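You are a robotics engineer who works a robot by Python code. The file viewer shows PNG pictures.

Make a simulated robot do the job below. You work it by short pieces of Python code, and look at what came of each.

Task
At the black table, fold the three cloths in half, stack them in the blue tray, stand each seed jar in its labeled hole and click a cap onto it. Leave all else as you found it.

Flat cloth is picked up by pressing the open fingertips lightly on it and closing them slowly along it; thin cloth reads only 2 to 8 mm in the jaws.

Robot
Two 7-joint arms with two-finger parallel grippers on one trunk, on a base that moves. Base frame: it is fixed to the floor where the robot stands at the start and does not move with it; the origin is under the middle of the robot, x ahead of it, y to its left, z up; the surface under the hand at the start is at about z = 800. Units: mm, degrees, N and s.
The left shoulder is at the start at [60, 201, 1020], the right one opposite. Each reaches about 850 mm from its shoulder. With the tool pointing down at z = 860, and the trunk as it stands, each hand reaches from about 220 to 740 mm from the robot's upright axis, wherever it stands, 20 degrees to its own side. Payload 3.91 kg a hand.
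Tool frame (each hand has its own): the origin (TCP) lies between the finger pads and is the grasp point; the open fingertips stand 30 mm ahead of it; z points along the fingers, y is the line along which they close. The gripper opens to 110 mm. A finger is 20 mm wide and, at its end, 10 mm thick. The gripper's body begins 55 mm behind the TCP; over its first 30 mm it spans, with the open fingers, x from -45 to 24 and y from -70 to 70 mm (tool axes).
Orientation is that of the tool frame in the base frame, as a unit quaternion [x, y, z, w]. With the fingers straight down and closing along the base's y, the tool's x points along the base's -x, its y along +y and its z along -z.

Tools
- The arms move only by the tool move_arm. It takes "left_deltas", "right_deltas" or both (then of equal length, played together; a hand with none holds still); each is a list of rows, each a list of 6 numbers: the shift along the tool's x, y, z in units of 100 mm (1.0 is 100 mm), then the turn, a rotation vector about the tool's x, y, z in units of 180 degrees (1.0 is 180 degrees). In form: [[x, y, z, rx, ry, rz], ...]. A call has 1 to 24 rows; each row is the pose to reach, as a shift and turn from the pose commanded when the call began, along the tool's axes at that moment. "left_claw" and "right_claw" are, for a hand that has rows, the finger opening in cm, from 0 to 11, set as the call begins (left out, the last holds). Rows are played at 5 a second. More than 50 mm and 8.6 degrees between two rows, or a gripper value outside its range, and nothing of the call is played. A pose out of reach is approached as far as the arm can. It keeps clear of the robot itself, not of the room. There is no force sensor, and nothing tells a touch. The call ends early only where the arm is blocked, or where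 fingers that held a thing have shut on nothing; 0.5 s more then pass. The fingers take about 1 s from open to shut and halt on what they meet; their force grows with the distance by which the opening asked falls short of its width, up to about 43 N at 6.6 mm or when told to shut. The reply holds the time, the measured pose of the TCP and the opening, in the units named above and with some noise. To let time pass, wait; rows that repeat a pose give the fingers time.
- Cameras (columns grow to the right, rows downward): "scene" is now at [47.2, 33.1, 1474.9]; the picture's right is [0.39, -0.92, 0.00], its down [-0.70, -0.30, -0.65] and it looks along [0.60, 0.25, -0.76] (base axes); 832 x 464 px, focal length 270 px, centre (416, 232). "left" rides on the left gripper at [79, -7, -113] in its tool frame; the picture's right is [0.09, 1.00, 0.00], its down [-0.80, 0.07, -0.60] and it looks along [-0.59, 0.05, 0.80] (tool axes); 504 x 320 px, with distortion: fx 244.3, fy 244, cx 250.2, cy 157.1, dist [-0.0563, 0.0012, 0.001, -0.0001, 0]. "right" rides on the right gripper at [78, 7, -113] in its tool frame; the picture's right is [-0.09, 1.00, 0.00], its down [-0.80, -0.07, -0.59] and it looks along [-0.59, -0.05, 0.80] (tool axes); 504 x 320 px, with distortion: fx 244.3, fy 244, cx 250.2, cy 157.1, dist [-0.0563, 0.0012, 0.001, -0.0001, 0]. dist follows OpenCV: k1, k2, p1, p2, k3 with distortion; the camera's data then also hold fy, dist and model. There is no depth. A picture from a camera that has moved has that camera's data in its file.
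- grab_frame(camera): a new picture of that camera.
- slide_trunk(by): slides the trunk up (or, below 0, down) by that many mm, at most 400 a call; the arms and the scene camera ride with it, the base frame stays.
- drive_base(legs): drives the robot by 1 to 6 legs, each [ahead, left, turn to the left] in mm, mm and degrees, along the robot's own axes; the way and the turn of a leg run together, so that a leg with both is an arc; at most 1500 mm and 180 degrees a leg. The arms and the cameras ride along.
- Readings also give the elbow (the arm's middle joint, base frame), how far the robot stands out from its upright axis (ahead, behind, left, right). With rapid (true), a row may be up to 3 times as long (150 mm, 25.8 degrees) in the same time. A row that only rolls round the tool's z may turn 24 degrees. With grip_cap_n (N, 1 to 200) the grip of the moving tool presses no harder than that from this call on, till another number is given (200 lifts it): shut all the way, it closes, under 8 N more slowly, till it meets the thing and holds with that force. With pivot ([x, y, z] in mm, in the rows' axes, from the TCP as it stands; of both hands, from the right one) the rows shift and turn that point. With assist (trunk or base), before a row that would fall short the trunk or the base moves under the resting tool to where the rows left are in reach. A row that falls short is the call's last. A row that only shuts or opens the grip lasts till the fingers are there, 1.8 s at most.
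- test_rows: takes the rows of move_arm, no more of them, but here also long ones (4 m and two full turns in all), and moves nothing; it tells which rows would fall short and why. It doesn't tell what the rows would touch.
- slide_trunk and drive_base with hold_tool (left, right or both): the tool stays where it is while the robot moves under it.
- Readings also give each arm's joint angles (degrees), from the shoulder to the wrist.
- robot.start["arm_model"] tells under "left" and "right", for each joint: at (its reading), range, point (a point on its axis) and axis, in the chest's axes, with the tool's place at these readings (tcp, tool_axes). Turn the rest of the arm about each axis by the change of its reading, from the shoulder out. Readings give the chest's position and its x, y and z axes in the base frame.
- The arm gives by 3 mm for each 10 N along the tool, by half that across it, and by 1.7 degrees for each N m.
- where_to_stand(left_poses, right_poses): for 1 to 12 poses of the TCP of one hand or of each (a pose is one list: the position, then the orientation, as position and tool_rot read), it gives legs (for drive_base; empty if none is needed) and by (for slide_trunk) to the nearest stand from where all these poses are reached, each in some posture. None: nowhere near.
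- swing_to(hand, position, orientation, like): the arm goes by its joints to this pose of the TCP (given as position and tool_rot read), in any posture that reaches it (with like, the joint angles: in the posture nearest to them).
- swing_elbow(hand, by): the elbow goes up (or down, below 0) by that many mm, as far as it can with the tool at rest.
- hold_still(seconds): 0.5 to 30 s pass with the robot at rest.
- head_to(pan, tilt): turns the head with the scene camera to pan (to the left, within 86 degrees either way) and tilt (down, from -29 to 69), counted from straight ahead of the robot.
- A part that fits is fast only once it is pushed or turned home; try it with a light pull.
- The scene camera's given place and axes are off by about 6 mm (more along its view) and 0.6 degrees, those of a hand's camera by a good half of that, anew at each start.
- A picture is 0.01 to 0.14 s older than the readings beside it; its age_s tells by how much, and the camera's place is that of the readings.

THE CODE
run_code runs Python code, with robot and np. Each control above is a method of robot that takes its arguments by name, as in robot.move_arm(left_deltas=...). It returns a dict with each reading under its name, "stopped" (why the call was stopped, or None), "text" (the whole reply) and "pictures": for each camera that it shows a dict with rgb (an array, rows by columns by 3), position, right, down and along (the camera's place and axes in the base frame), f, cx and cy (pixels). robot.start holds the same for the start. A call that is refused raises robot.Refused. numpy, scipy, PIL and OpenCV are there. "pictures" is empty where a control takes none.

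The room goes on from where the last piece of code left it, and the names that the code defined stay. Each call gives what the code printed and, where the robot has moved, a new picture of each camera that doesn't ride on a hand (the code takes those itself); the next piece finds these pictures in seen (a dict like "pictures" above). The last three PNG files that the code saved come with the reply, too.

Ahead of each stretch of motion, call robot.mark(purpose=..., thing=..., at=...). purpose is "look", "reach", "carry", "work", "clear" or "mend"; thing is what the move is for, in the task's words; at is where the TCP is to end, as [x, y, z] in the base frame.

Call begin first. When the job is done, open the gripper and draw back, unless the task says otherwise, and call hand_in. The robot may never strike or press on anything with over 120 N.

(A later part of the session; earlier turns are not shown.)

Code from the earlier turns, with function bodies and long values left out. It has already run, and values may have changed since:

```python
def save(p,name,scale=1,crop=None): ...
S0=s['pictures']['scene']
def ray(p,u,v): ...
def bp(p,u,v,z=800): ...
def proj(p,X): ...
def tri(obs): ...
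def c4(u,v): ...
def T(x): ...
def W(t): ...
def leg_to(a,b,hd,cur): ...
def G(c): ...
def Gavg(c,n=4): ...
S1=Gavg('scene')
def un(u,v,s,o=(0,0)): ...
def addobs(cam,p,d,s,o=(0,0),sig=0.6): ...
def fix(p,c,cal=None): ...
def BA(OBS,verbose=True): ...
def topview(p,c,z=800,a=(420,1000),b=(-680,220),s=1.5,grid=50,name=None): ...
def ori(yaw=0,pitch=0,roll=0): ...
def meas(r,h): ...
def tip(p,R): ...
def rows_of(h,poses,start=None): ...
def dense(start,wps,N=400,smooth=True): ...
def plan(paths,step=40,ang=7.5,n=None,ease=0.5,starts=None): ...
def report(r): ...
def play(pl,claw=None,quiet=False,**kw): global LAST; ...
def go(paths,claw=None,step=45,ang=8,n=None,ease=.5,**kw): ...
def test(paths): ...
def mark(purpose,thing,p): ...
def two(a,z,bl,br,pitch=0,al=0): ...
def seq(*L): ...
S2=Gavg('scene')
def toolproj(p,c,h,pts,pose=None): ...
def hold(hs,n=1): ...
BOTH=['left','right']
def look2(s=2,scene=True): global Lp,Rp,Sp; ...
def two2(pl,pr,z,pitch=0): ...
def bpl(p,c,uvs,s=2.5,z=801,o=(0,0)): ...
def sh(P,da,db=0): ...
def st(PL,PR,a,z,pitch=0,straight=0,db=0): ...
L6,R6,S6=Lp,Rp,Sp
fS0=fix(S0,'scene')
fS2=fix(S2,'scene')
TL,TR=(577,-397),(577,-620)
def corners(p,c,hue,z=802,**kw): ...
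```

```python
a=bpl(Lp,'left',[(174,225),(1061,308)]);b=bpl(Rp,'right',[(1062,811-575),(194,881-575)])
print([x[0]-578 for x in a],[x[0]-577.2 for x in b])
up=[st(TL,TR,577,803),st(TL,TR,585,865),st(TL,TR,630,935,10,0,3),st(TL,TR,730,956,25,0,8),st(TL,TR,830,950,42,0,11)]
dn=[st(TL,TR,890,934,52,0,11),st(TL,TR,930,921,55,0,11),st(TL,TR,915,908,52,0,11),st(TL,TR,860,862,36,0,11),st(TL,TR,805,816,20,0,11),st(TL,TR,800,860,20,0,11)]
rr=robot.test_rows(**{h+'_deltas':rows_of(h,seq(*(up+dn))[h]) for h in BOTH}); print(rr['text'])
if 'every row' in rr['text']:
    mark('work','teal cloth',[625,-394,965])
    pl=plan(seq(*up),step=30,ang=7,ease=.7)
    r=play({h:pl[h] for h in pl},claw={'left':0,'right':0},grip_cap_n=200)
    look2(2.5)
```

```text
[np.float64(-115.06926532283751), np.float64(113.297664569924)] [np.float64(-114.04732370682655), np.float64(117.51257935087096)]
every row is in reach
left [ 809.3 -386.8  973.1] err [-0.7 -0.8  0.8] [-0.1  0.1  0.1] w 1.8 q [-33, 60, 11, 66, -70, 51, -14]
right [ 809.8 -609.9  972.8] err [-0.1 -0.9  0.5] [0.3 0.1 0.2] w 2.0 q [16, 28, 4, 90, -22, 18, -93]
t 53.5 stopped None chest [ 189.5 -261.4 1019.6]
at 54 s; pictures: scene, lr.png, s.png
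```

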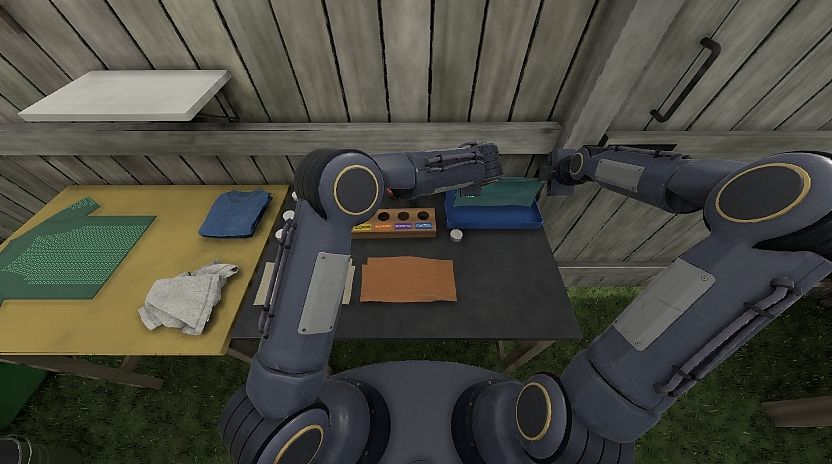

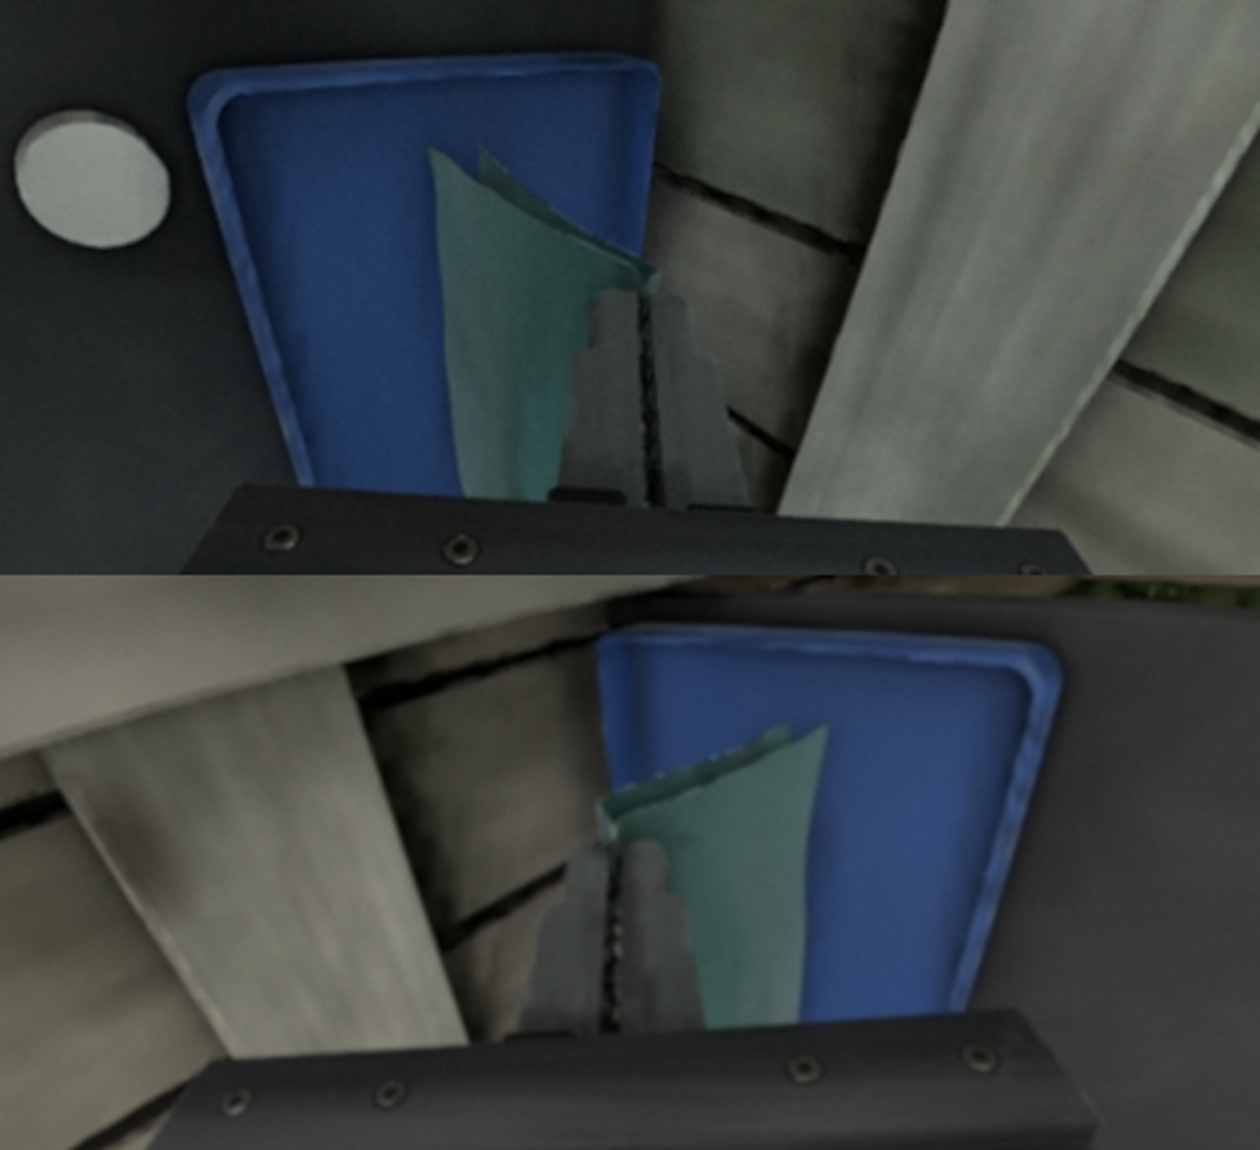

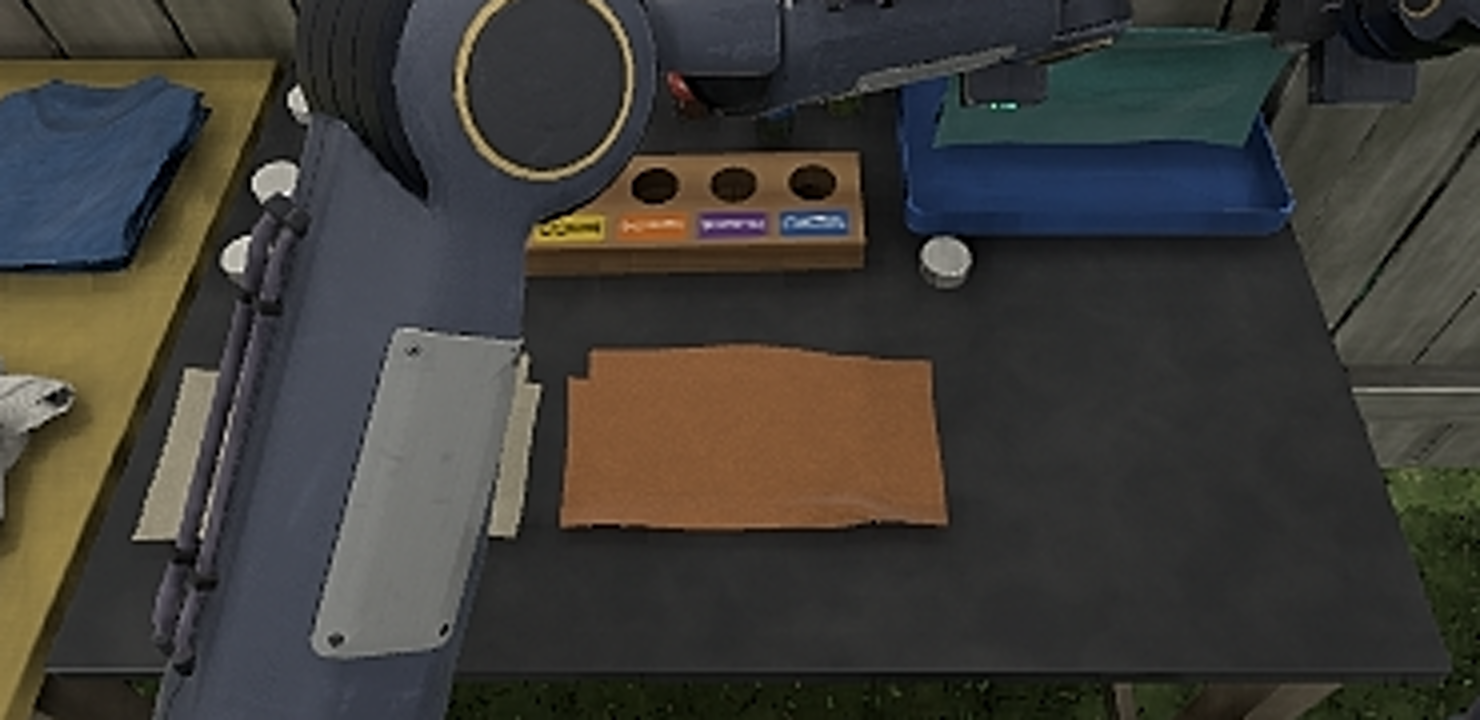

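```python
L7,R7,S7=Lp,Rp,Sp
fL=fix(Lp,'left');fR=fix(Rp,'right');fS=fix(Sp,'scene')
def line_az(obs):
    # edges parallel to b: intersect rays in the a-z plane
    A=[];y=[]
    for p,u,v in obs:
        o,d=ray(p,u,v);o=T(o);d=T(d);n=np.array([d[2],-d[0]]);n/=np.linalg.norm(n);A.append(n);y.append(n@o[[0,2]])
    x=np.linalg.lstsq(np.array(A),np.array(y),rcond=None)[0]; return x,np.array(A)@x-y
print('rail low',line_az([(fL,*un(947,0,2.5)),(fL,*un(779,512,2.5)),(fR,*un(345,90,2.5)),(fR,*un(467,465,2.5)),(fix(S2,'scene'),520,153.6),(fix(S0,'scene'),530,137.6)]))
print('rail top',line_az([(fL,*un(1250,130,2.5)),(fL,*un(1005,520,2.5)),(fR,*un(45,175,2.5)),(fR,*un(230,480,2.5)),(fix(S2,'scene'),520,128.3),(fix(S0,'scene'),530,115)]))
print('rail end',T(tri([(fR,*un(345,90,2.5)),(fS2,*un(1270,804-540,6,(340,110)))])[0]))
def bpb(p,u,v,b):
    o,d=ray(p,u,v);o=T(o);d=T(d);return o+d*(b-o[1])/d[1]
for uv in [(0,750-575),(345,660-575),(600,590-575)]: print('post?',bpb(fR,*un(*uv,2.5),-662))
for uv in [(1435,600),(1200,1075)]: print('post',bpb(fS2,*un(uv[0],uv[1]-540,6,(340,110)),-662))
print('near left corner',T(tri([(fS,*un(932,147,4,(220,170))),(fL,*un(430,146,2.5))])[0]))
print('near right corner',T(tri([(fS,*un(1245,147,4,(220,170))),(fR,*un(829,725-575,2.5))])[0]))
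topview(Lp,'left',z=824,a=(700,990),b=(-520,-300),s=3,name='top.png',grid=25)
topview(Rp,'right',z=824,a=(700,990),b=(-690,-470),s=3,name='top2.png',grid=25)
save(Sp,'s.png',4,(480,60,680,260))
```

```text
rail low (array([932.2, 960.7]), array([-0.9,  0.9, -0.3,  0.6,  0.4, -0.7]))
rail top (array([ 936.7, 1042.2]), array([-0.9, -0.6,  0.1,  1.8,  1.5, -1.9]))
rail end [ 924.1 -660.8  965.6]
post? [ 931.4 -662.  1050.8]
post? [ 921. -662.  965.]
post? [ 949.8 -662.   825.6]
post [ 877.5 -662.  1104.7]
post [ 871. -662.  826.]
near left corner [ 834.2 -371.3  828.5]
near right corner [ 828.4 -619.7  835.5]
at 54 s; pictures: top.png, top2.png, s.png
```

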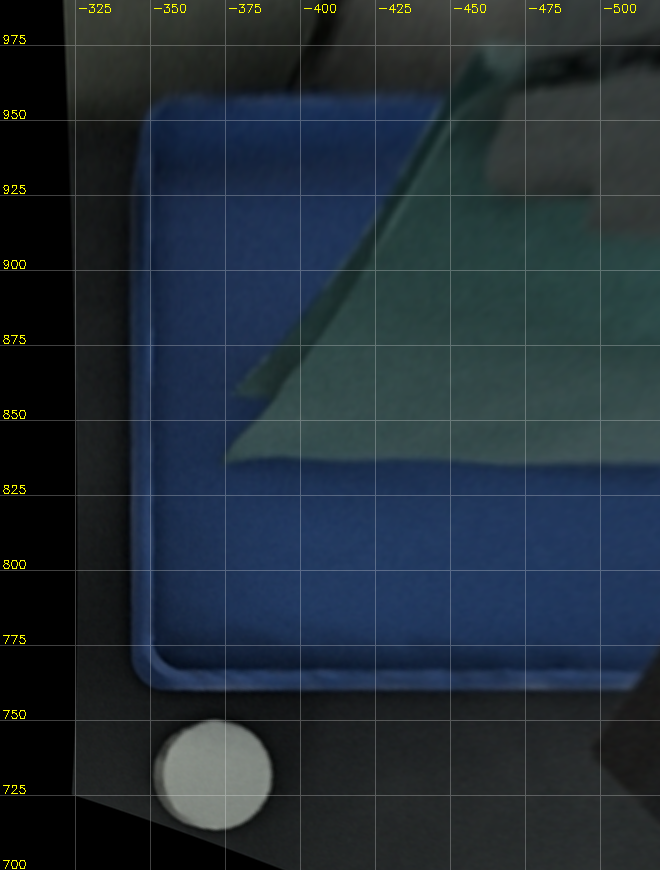

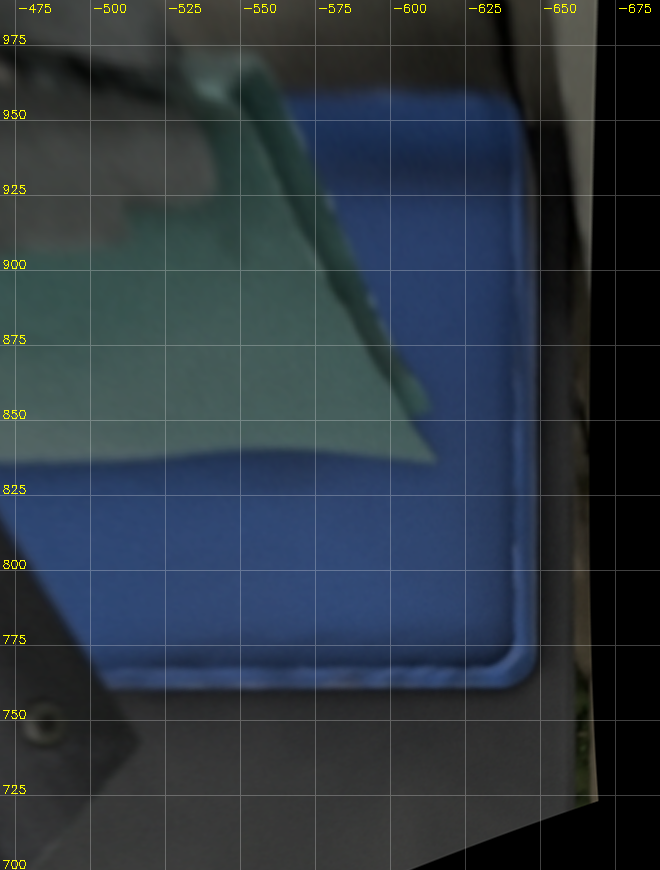

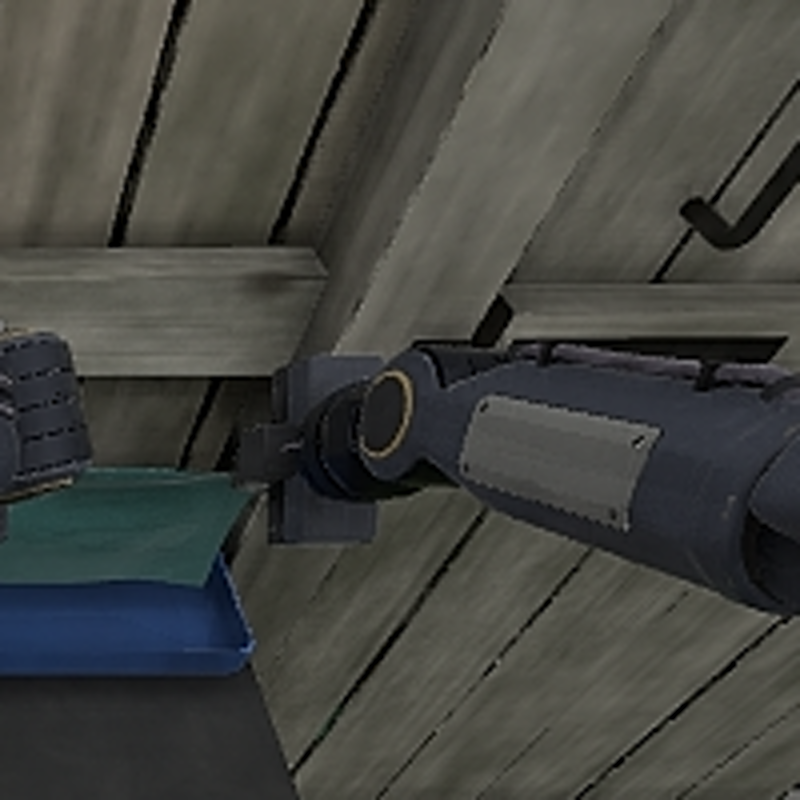

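```python
mark('carry','teal cloth',[793,-386,843])
dn=[st(TL,TR,890,938,52,0,11),st(TL,TR,929,926,55,0,11),st(TL,TR,912,909,51,0,11),st(TL,TR,858,862,36,0,11),st(TL,TR,803,815,20,0,11)]
r=go(seq(*dn),step=18,ang=5,ease=.5)
look2(2.5)
```

```text
left [ 792.2 -386.4  843.9] err [-0.5 -0.4  0.7] [ 0.1 -0.  -0.1] w 1.8 q [-24, 74, 20, 56, -58, 58, -29]
right [ 792.4 -609.3  843.8] err [-0.3 -0.3  0.6] [-0.   0.1  0.1] w 2.0 q [14, 44, -2, 81, -21, 32, -93]
t 58.9 stopped None chest [ 189.8 -261.3 1019.9]
at 59 s; pictures: scene, lr.png, s.png
```

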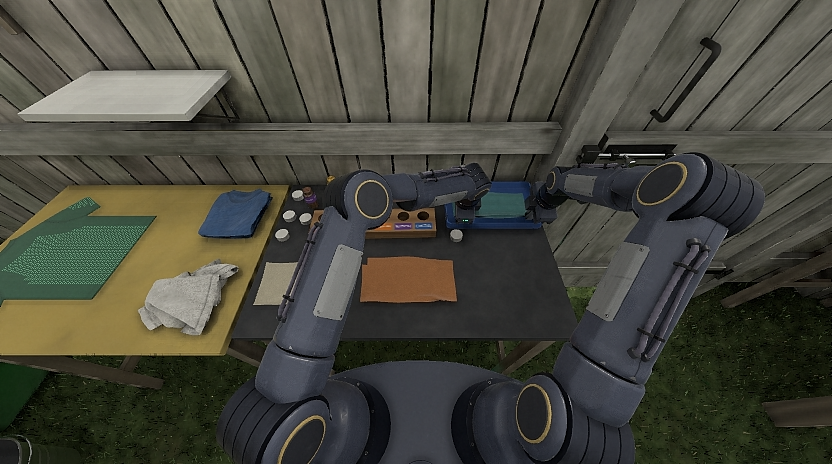

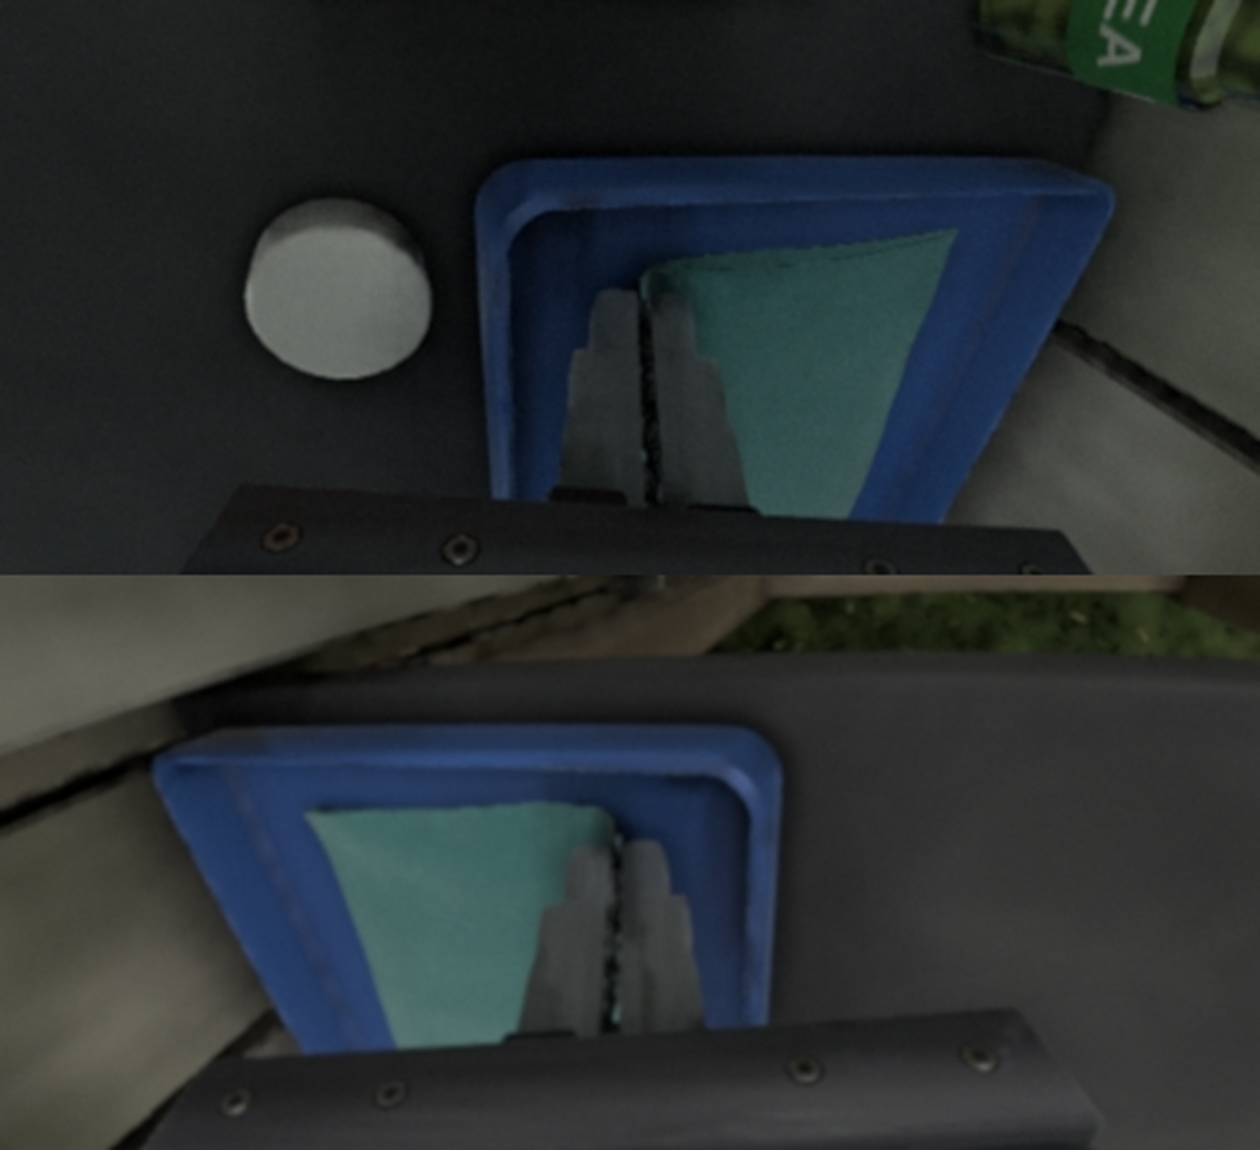

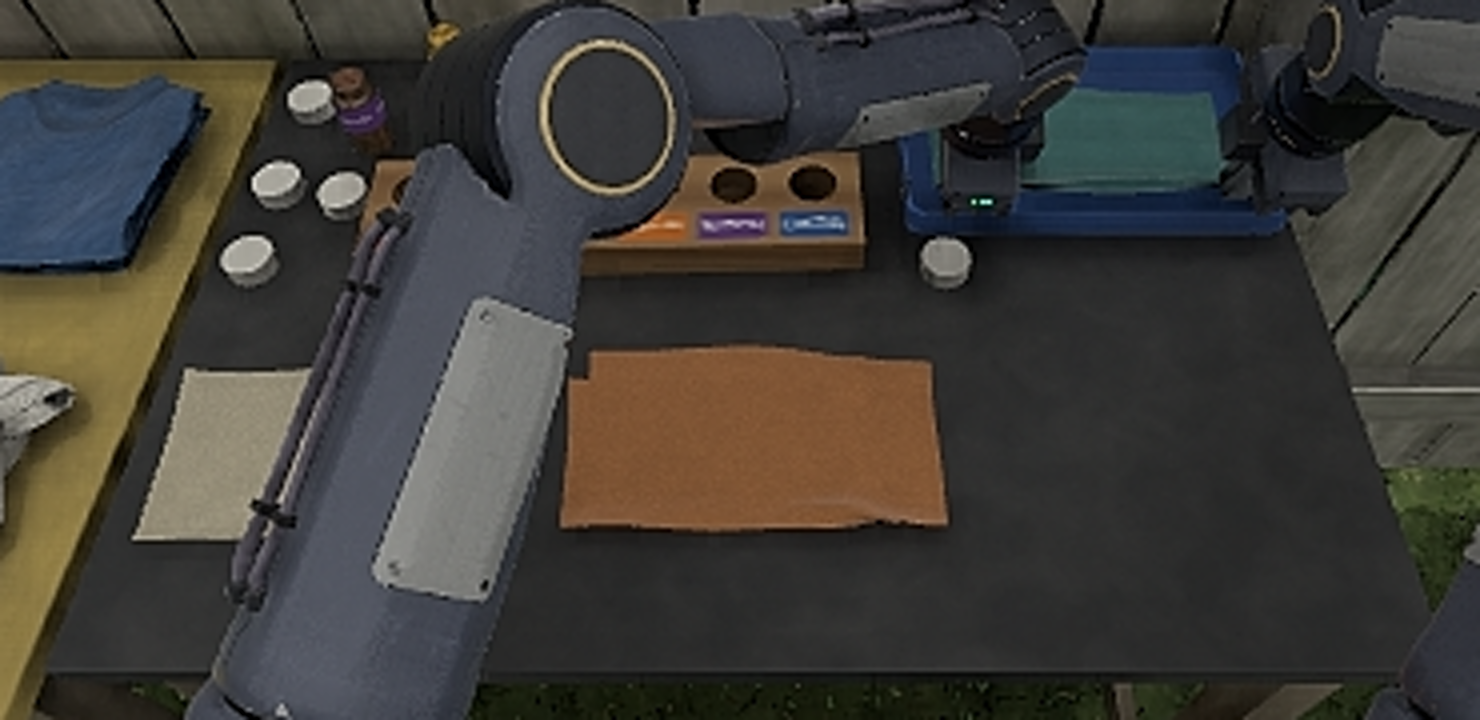

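```python
mark('clear','teal cloth',[780,-386,885])
pl=seq(st(TL,TR,802,817,20,0,11),st(TL,TR,800,821,20,0,11),st(TL,TR,797,829,20,0,11),st(TL,TR,793,842,20,0,11),st(TL,TR,785,858,19,0,12))
r=play(pl,claw={'left':18,'right':18},quiet=True)
mark('reach','orange cloth',[538,-120,831])
def twoS(pl,pr,z,pitch=0): return {'left':tip([*pl,z],ori(-90,pitch)),'right':tip([*pr,z],ori(90,pitch))}
r=go(seq(twoS((660,-270),(660,-493),875,9),twoS((542,-124),(537,-347),838),twoS((538,-120),(532,-343),814)),claw={'left':48,'right':40},ease=.6)
look2(2.5)
```

```text
left [ 537.6 -120.4  844.9] err [-0.4 -0.4  0.9] [ 0.2 -0.  -0.1] w 47.7 q [6, 32, 23, 126, -52, 42, -31]
right [ 531.9 -343.5  844.4] err [-0.1 -0.5  0.4] [-0.1 -0.3 -0.2] w 39.8 q [-27, 35, -4, 124, -30, 33, -39]
t 64.2 stopped None chest [ 188.9 -259.8 1019.8]
at 64 s; pictures: scene, lr.png, s.png
```

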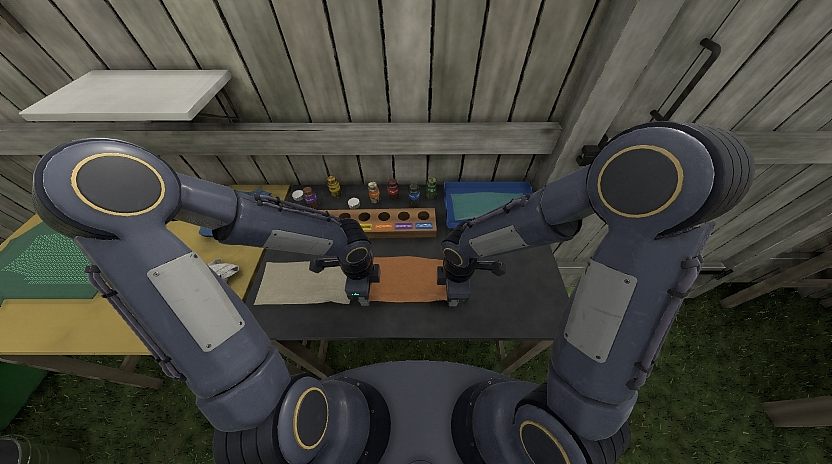

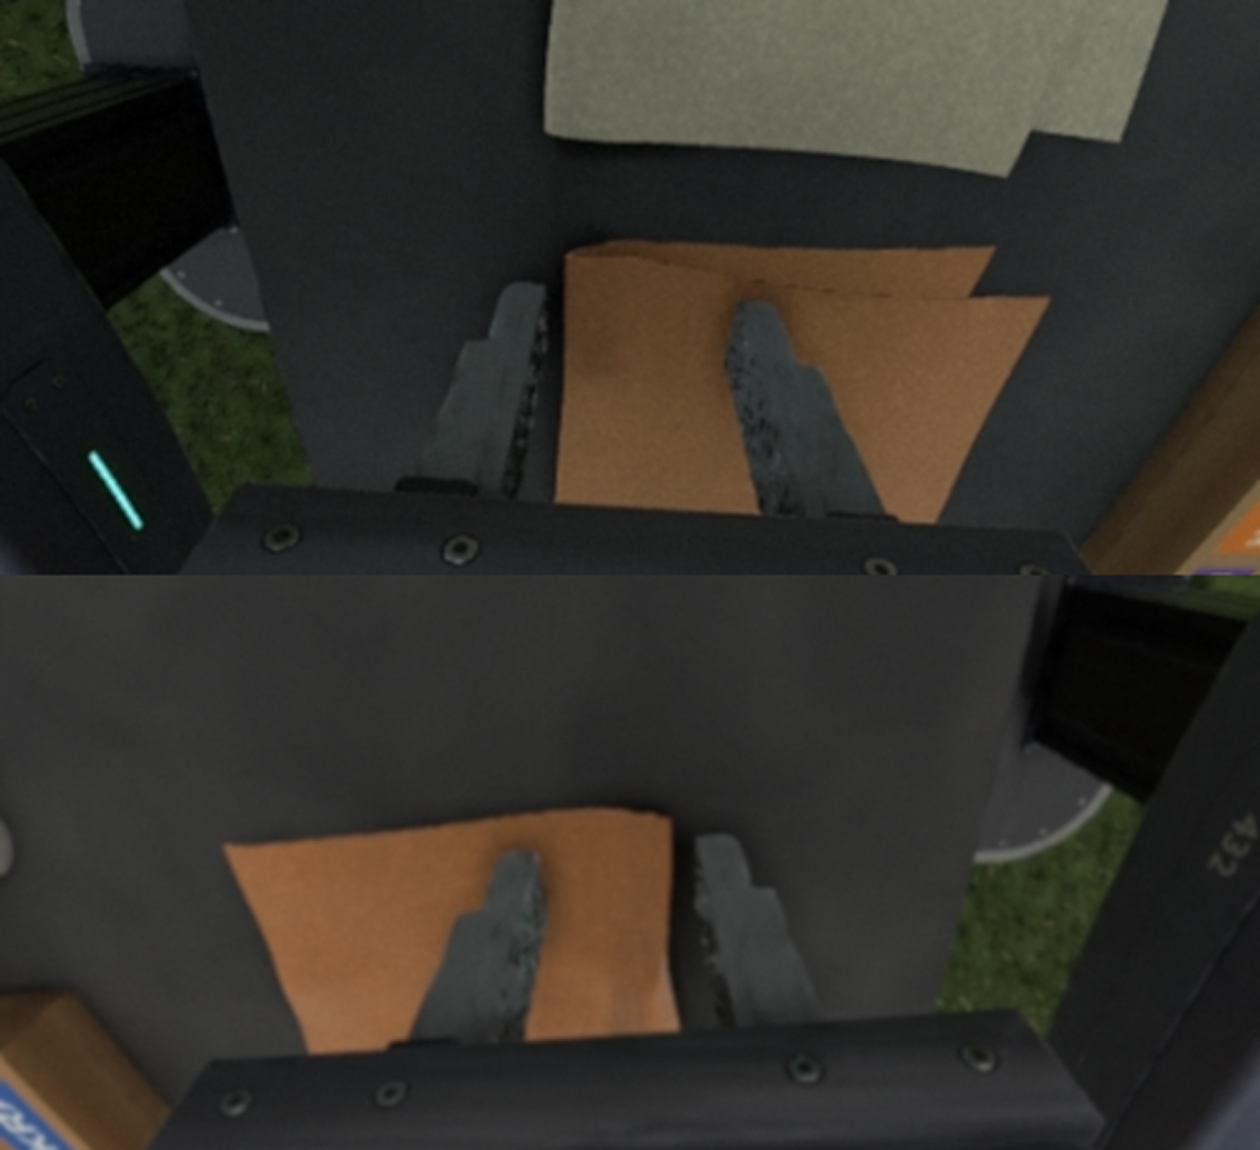

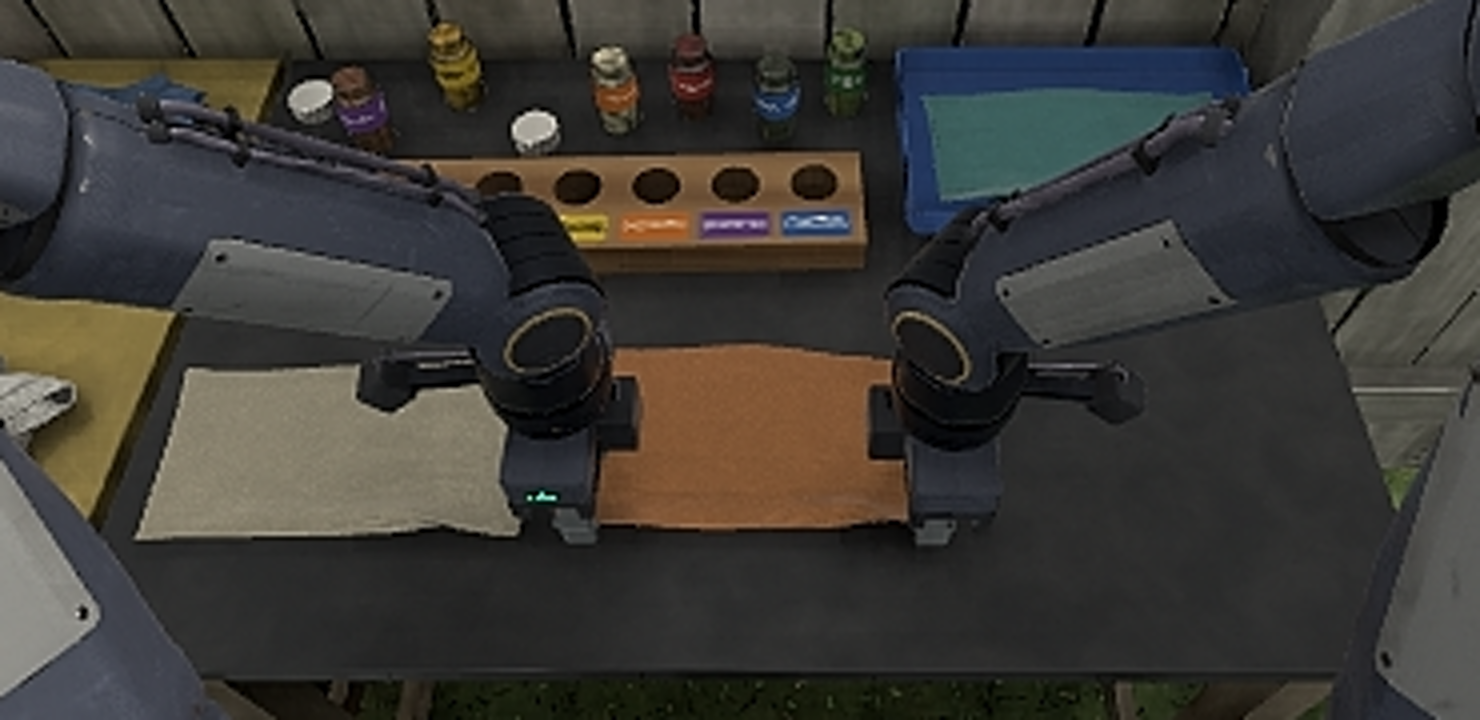

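```python
L8,R8,S8=Lp,Rp,Sp
print('left',bpl(Lp,'left',[(566,255),(562,400),(996,247),(1050,297)],z=803),'right',bpl(Rp,'right',[(671,818-575),(668,930-575),(223,845-575)],z=803))
for z in (803,808): print(z,bpl(Lp,'left',[(566,255)],z=z),bpl(Rp,'right',[(671,818-575)],z=z))
print(T(tri([(fix(L6,'left'),*un(395,148,2.5)),(fix(Rp,'right'),*un(671,818-575,2.5))])[0]))
print('teal',bpl(Sp,'scene',[(923,96),(941,198),(1200,94)],4,804,(220,170)))
```

```text
left [array([ 517.6, -108.7]), array([ 517.9, -157.3]), array([632.5, -95.2]), array([ 655.2, -108.1])] right [array([ 518.1, -353.8]), array([ 520.9, -317.6]), array([ 645.5, -358.8])]
803 [array([ 517.6, -108.7])] [array([ 518.1, -353.8])]
808 [array([ 517.9, -106.4])] [array([ 518.3, -356. ])]
[ 518.3 -357.2  811.1]
teal [array([ 917. , -369.9]), array([ 799.7, -375.7]), array([ 919.7, -614. ])]
at 64 s; pictures: none, as the robot has not moved
```

```python
r=go(seq(twoS((538,-121),(532.5,-343),798.5,1)),n=2,ease=1)
mark('work','orange cloth',[546,-121,832])
r=go(seq(twoS((546,-121),(551,-343),798.5,0)),n=14,ease=0,claw={'left':0,'right':0},grip_cap_n=7.9)
look2(2.5,False)
```

```text
left [ 537.4 -122.   831.3] err [-0.  -1.   2.8] [0.2 0.  0.1] w 47.7 q [5, 34, 21, 127, -56, 39, -27]
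right [ 531.5 -343.1  831.1] err [-0.5 -0.1  2.6] [-0.1 -0.1  0.1] w 39.8 q [-28, 37, -6, 124, -33, 30, -38]
t 65.0 stopped None chest [ 188.4 -259.8 1020.2]
left [ 544.6 -123.4  831.9] err [-1.4 -2.4  3.4] [-0.1  0.2  0.1] w 2.6 q [6, 35, 22, 124, -53, 41, -30]
right [ 551.1 -343.1  831.5] err [ 0.1 -0.1  3. ] [ 0.3 -0.4  0.3] w 2.2 q [-25, 38, -4, 120, -31, 32, -42]
t 68.6 stopped None chest [ 188.2 -260.1 1019.9]
at 69 s; pictures: scene, lr.png
```

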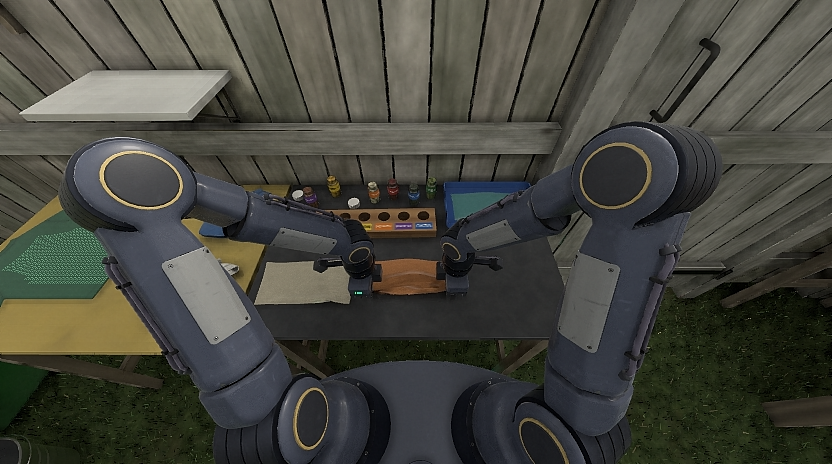

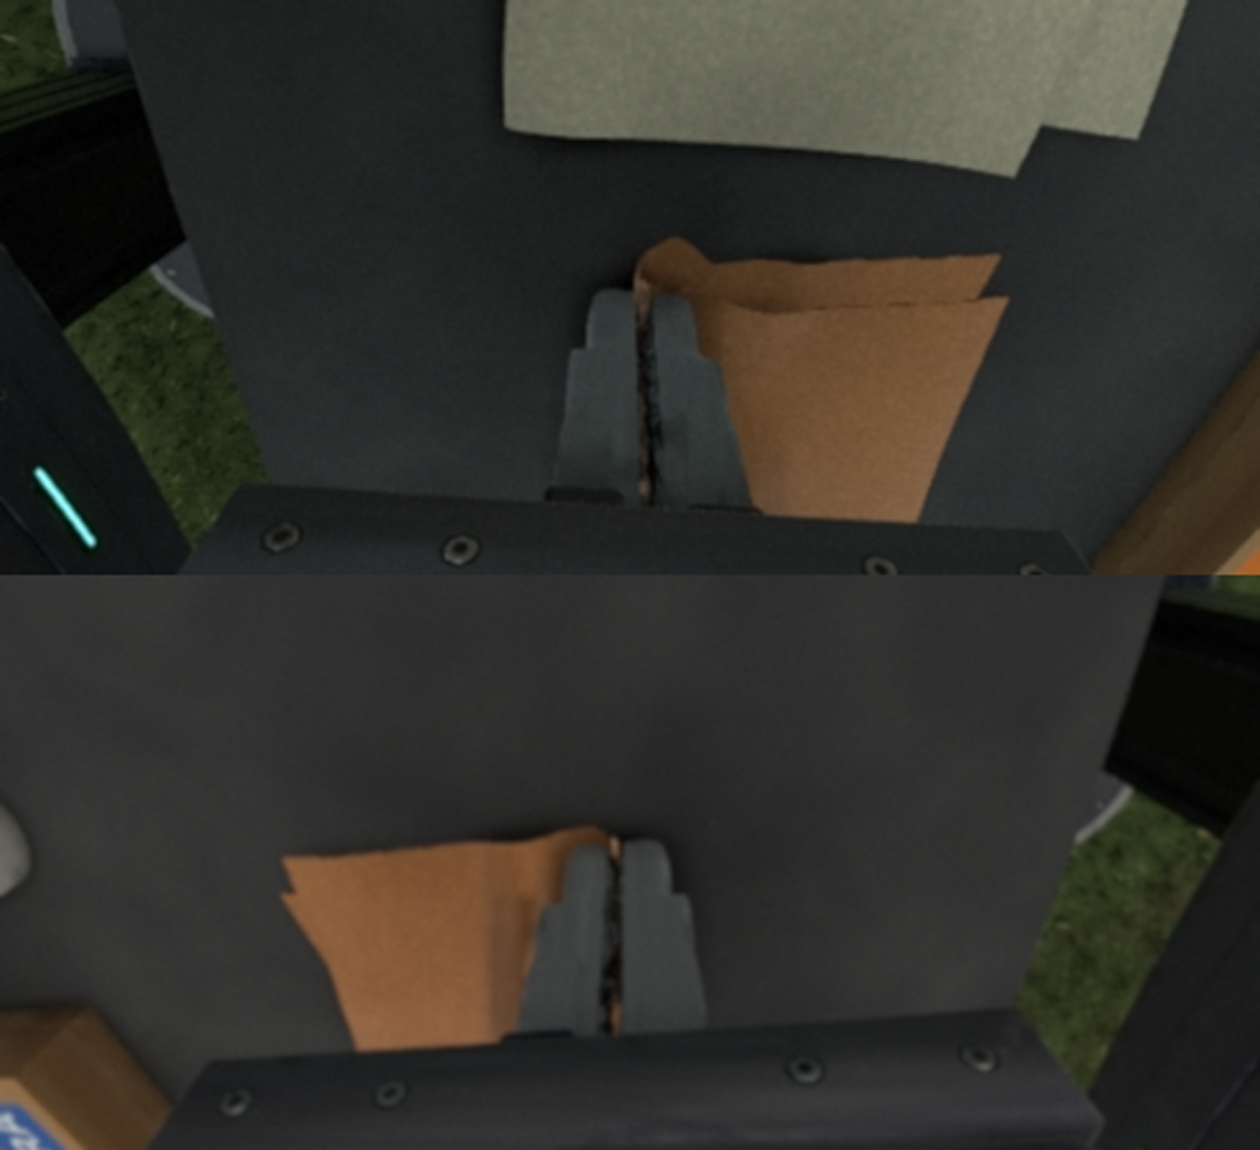

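```python
print('left',bpl(Lp,'left',[(1000,255),(1009,298)],z=802),'right',bpl(Rp,'right',[(282,857-575),(281,894-575)],z=802))
save(Sp,'s0.png',8,(345,240,475,320))
OL,OR=(546,-122),(551,-343)
def stS(a,z,bl,br,pitch=0,da=0): return twoS((a+da,bl),(a-da,br),z,pitch)
mark('carry','orange cloth',[810,-386,960])
up=[stS(548.5,803,-122,-343,0,-2.5),stS(575,860,-122,-343,2,-2),stS(630,925,-170,-391,10),stS(730,948,-310,-531,26),stS(830,940,-386,-607,42)]
r=go(seq(*up),claw={'left':0,'right':0},grip_cap_n=200,step=32,ang=7,ease=.7)
look2(2.5)
```

```text
left [array([632.6, -95.9]), array([ 640.4, -107.2])] right [array([ 641. , -356.9]), array([ 646., -346.])]
left [ 808.8 -387.   963. ] err [-1.1 -1.   0.7] [ 0.2  0.1 -0.1] w 2.6 q [-30, 62, 17, 67, -77, 53, -12]
right [ 808.4 -607.6  963. ] err [-1.5 -0.6  0.7] [ 0.  0. -0.] w 2.2 q [15, 29, 2, 91, -23, 16, -92]
t 73.9 stopped None chest [ 189.5 -261.3 1020.5]
at 74 s; pictures: scene, s0.png, lr.png, s.png
```

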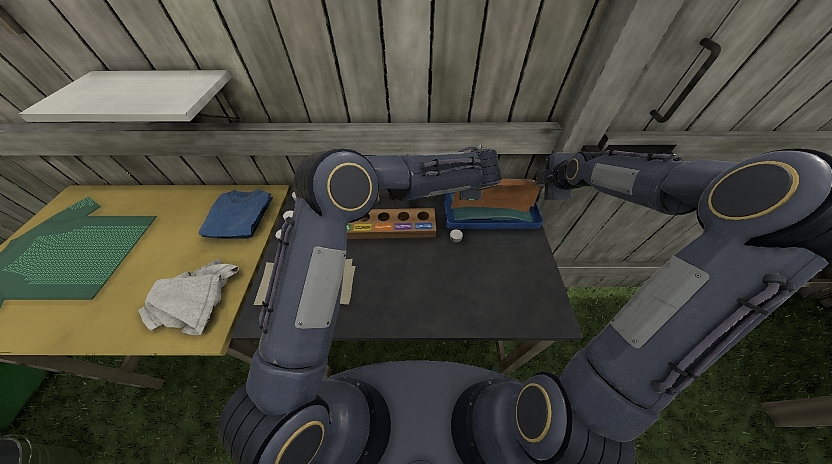

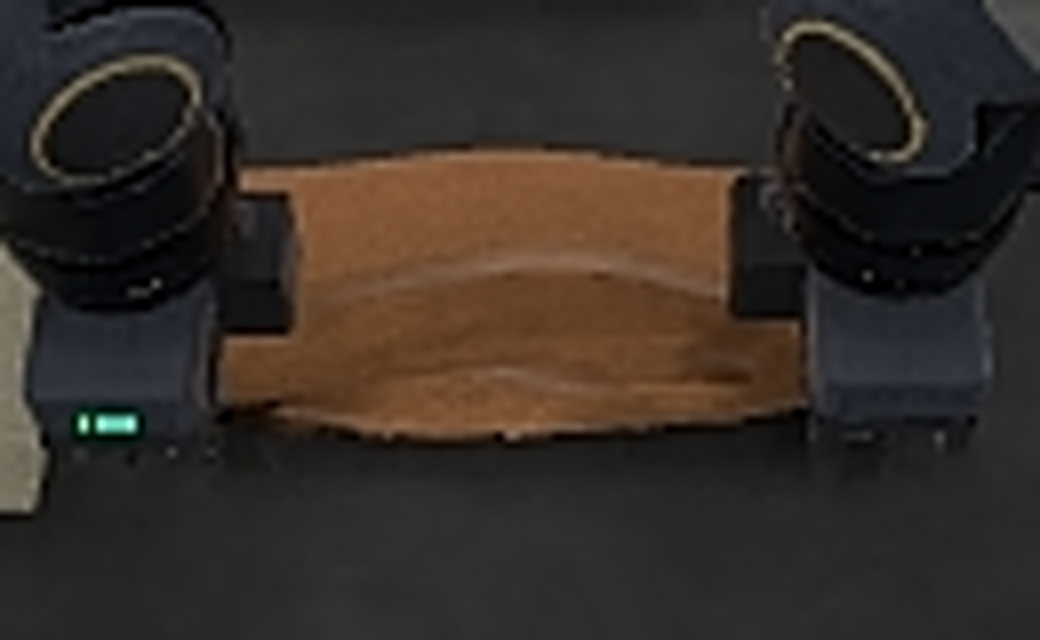

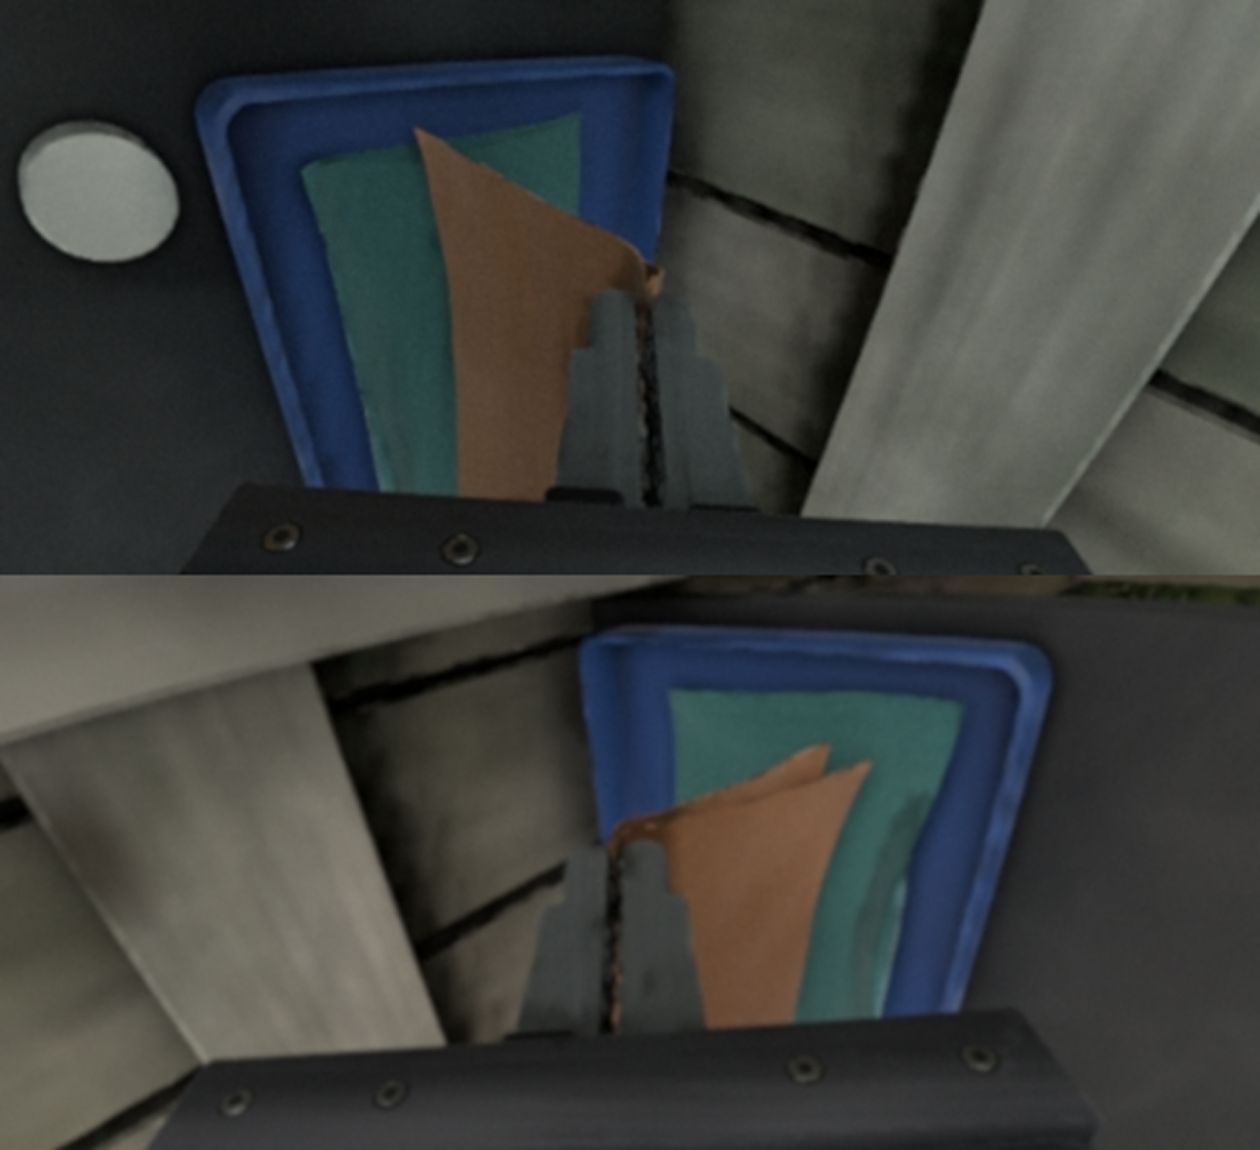

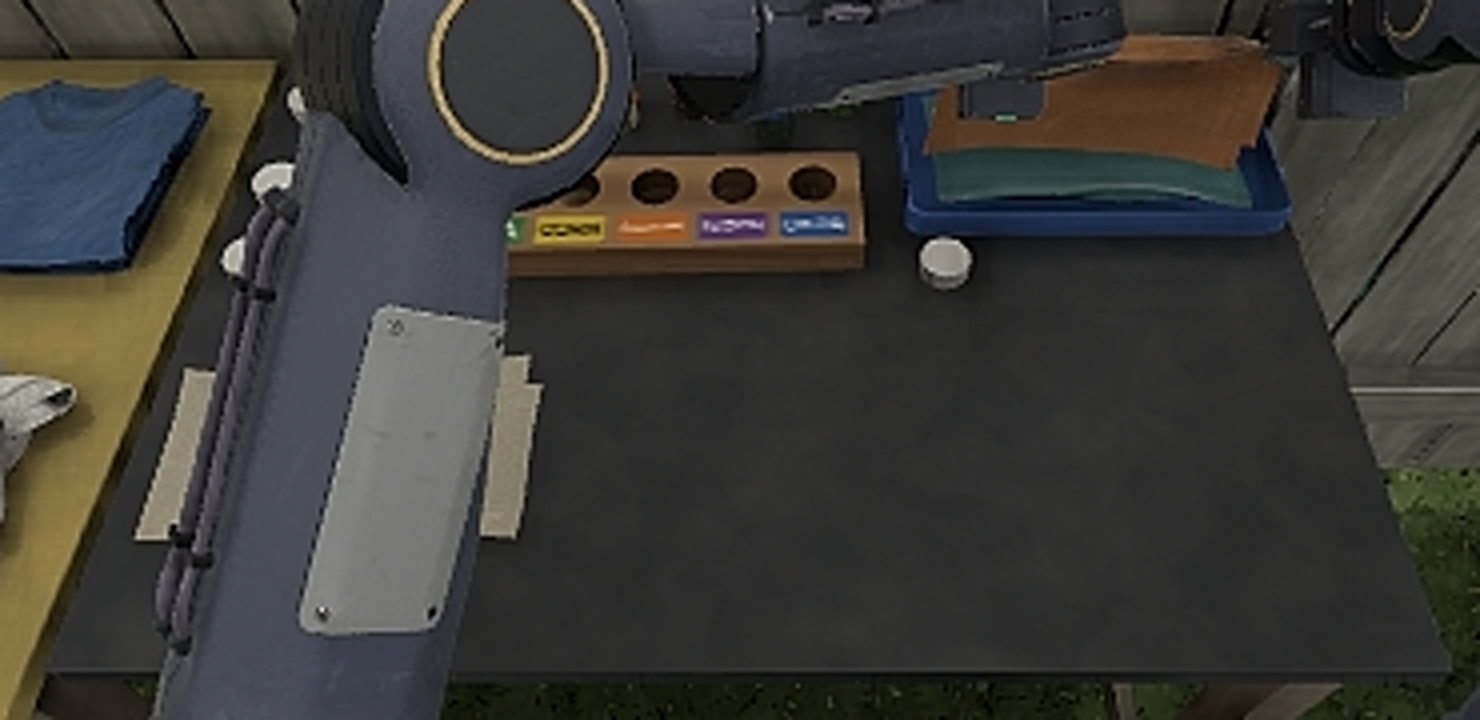

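```python
fL=fix(Lp,'left');fR=fix(Rp,'right');fS=fix(Sp,'scene')
for a,b in [((922,153),(fL,*un(415,126,2.5))),((1236,169),(fR,*un(872,760-575,2.5))),((1255,146),(fR,*un(830,744-575,2.5)))]:
    X,e=tri([(fS,*un(*a,4,(220,170))),b]);print(T(X),e)
print('teal',bpl(Lp,'left',[(301,167),(581,113)],z=805),bpl(Rp,'right',[(668,689-575),(963,704-575)],z=805))
print(T(tri([(fL,*un(581,113,2.5)),(fix(S8,'scene'),*un(923,96,4,(220,170)))])[0]))
```

```text
[ 822.  -360.3  834.5] [array([ 0.1, -0. ]), array([-0.1, -0.3])]
[ 808.2 -609.4  831.3] [array([-0.1, -0.2]), array([ 0.7, -0.3])]
[ 815.1 -619.5  851. ] [array([-0.1, -0.2]), array([ 1. , -0.4])]
teal [array([ 791.4, -377.5]), array([ 917.3, -370.3])] [array([ 921.1, -617.8]), array([ 789.3, -624.4])]
[ 919.1 -370.6  802.4]
at 74 s; pictures: none, as the robot has not moved
```

```python
mark('carry','orange cloth',[802,-388,847])
bl,br=-388,-609
dn=[stS(890,930,bl,br,52),stS(931,920,bl,br,55),stS(915,906,bl,br,52),stS(868,863,bl,br,42),stS(816,822,bl,br,32)]
r=go(seq(*dn),step=18,ang=5,ease=.5)
look2(2.5)
```

```text
left [ 799.3 -388.6  848.7] err [-0.8 -0.6  1.3] [0.1 0.3 0.1] w 2.6 q [-26, 72, 19, 64, -74, 50, -13]
right [ 798.5 -609.4  848.2] err [-1.6 -0.4  0.8] [ 0.3 -0.2  0.2] w 2.2 q [15, 41, -3, 89, -20, 14, -94]
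t 78.5 stopped None chest [ 189.8 -261.3 1019.6]
at 78 s; pictures: scene, lr.png, s.png
```

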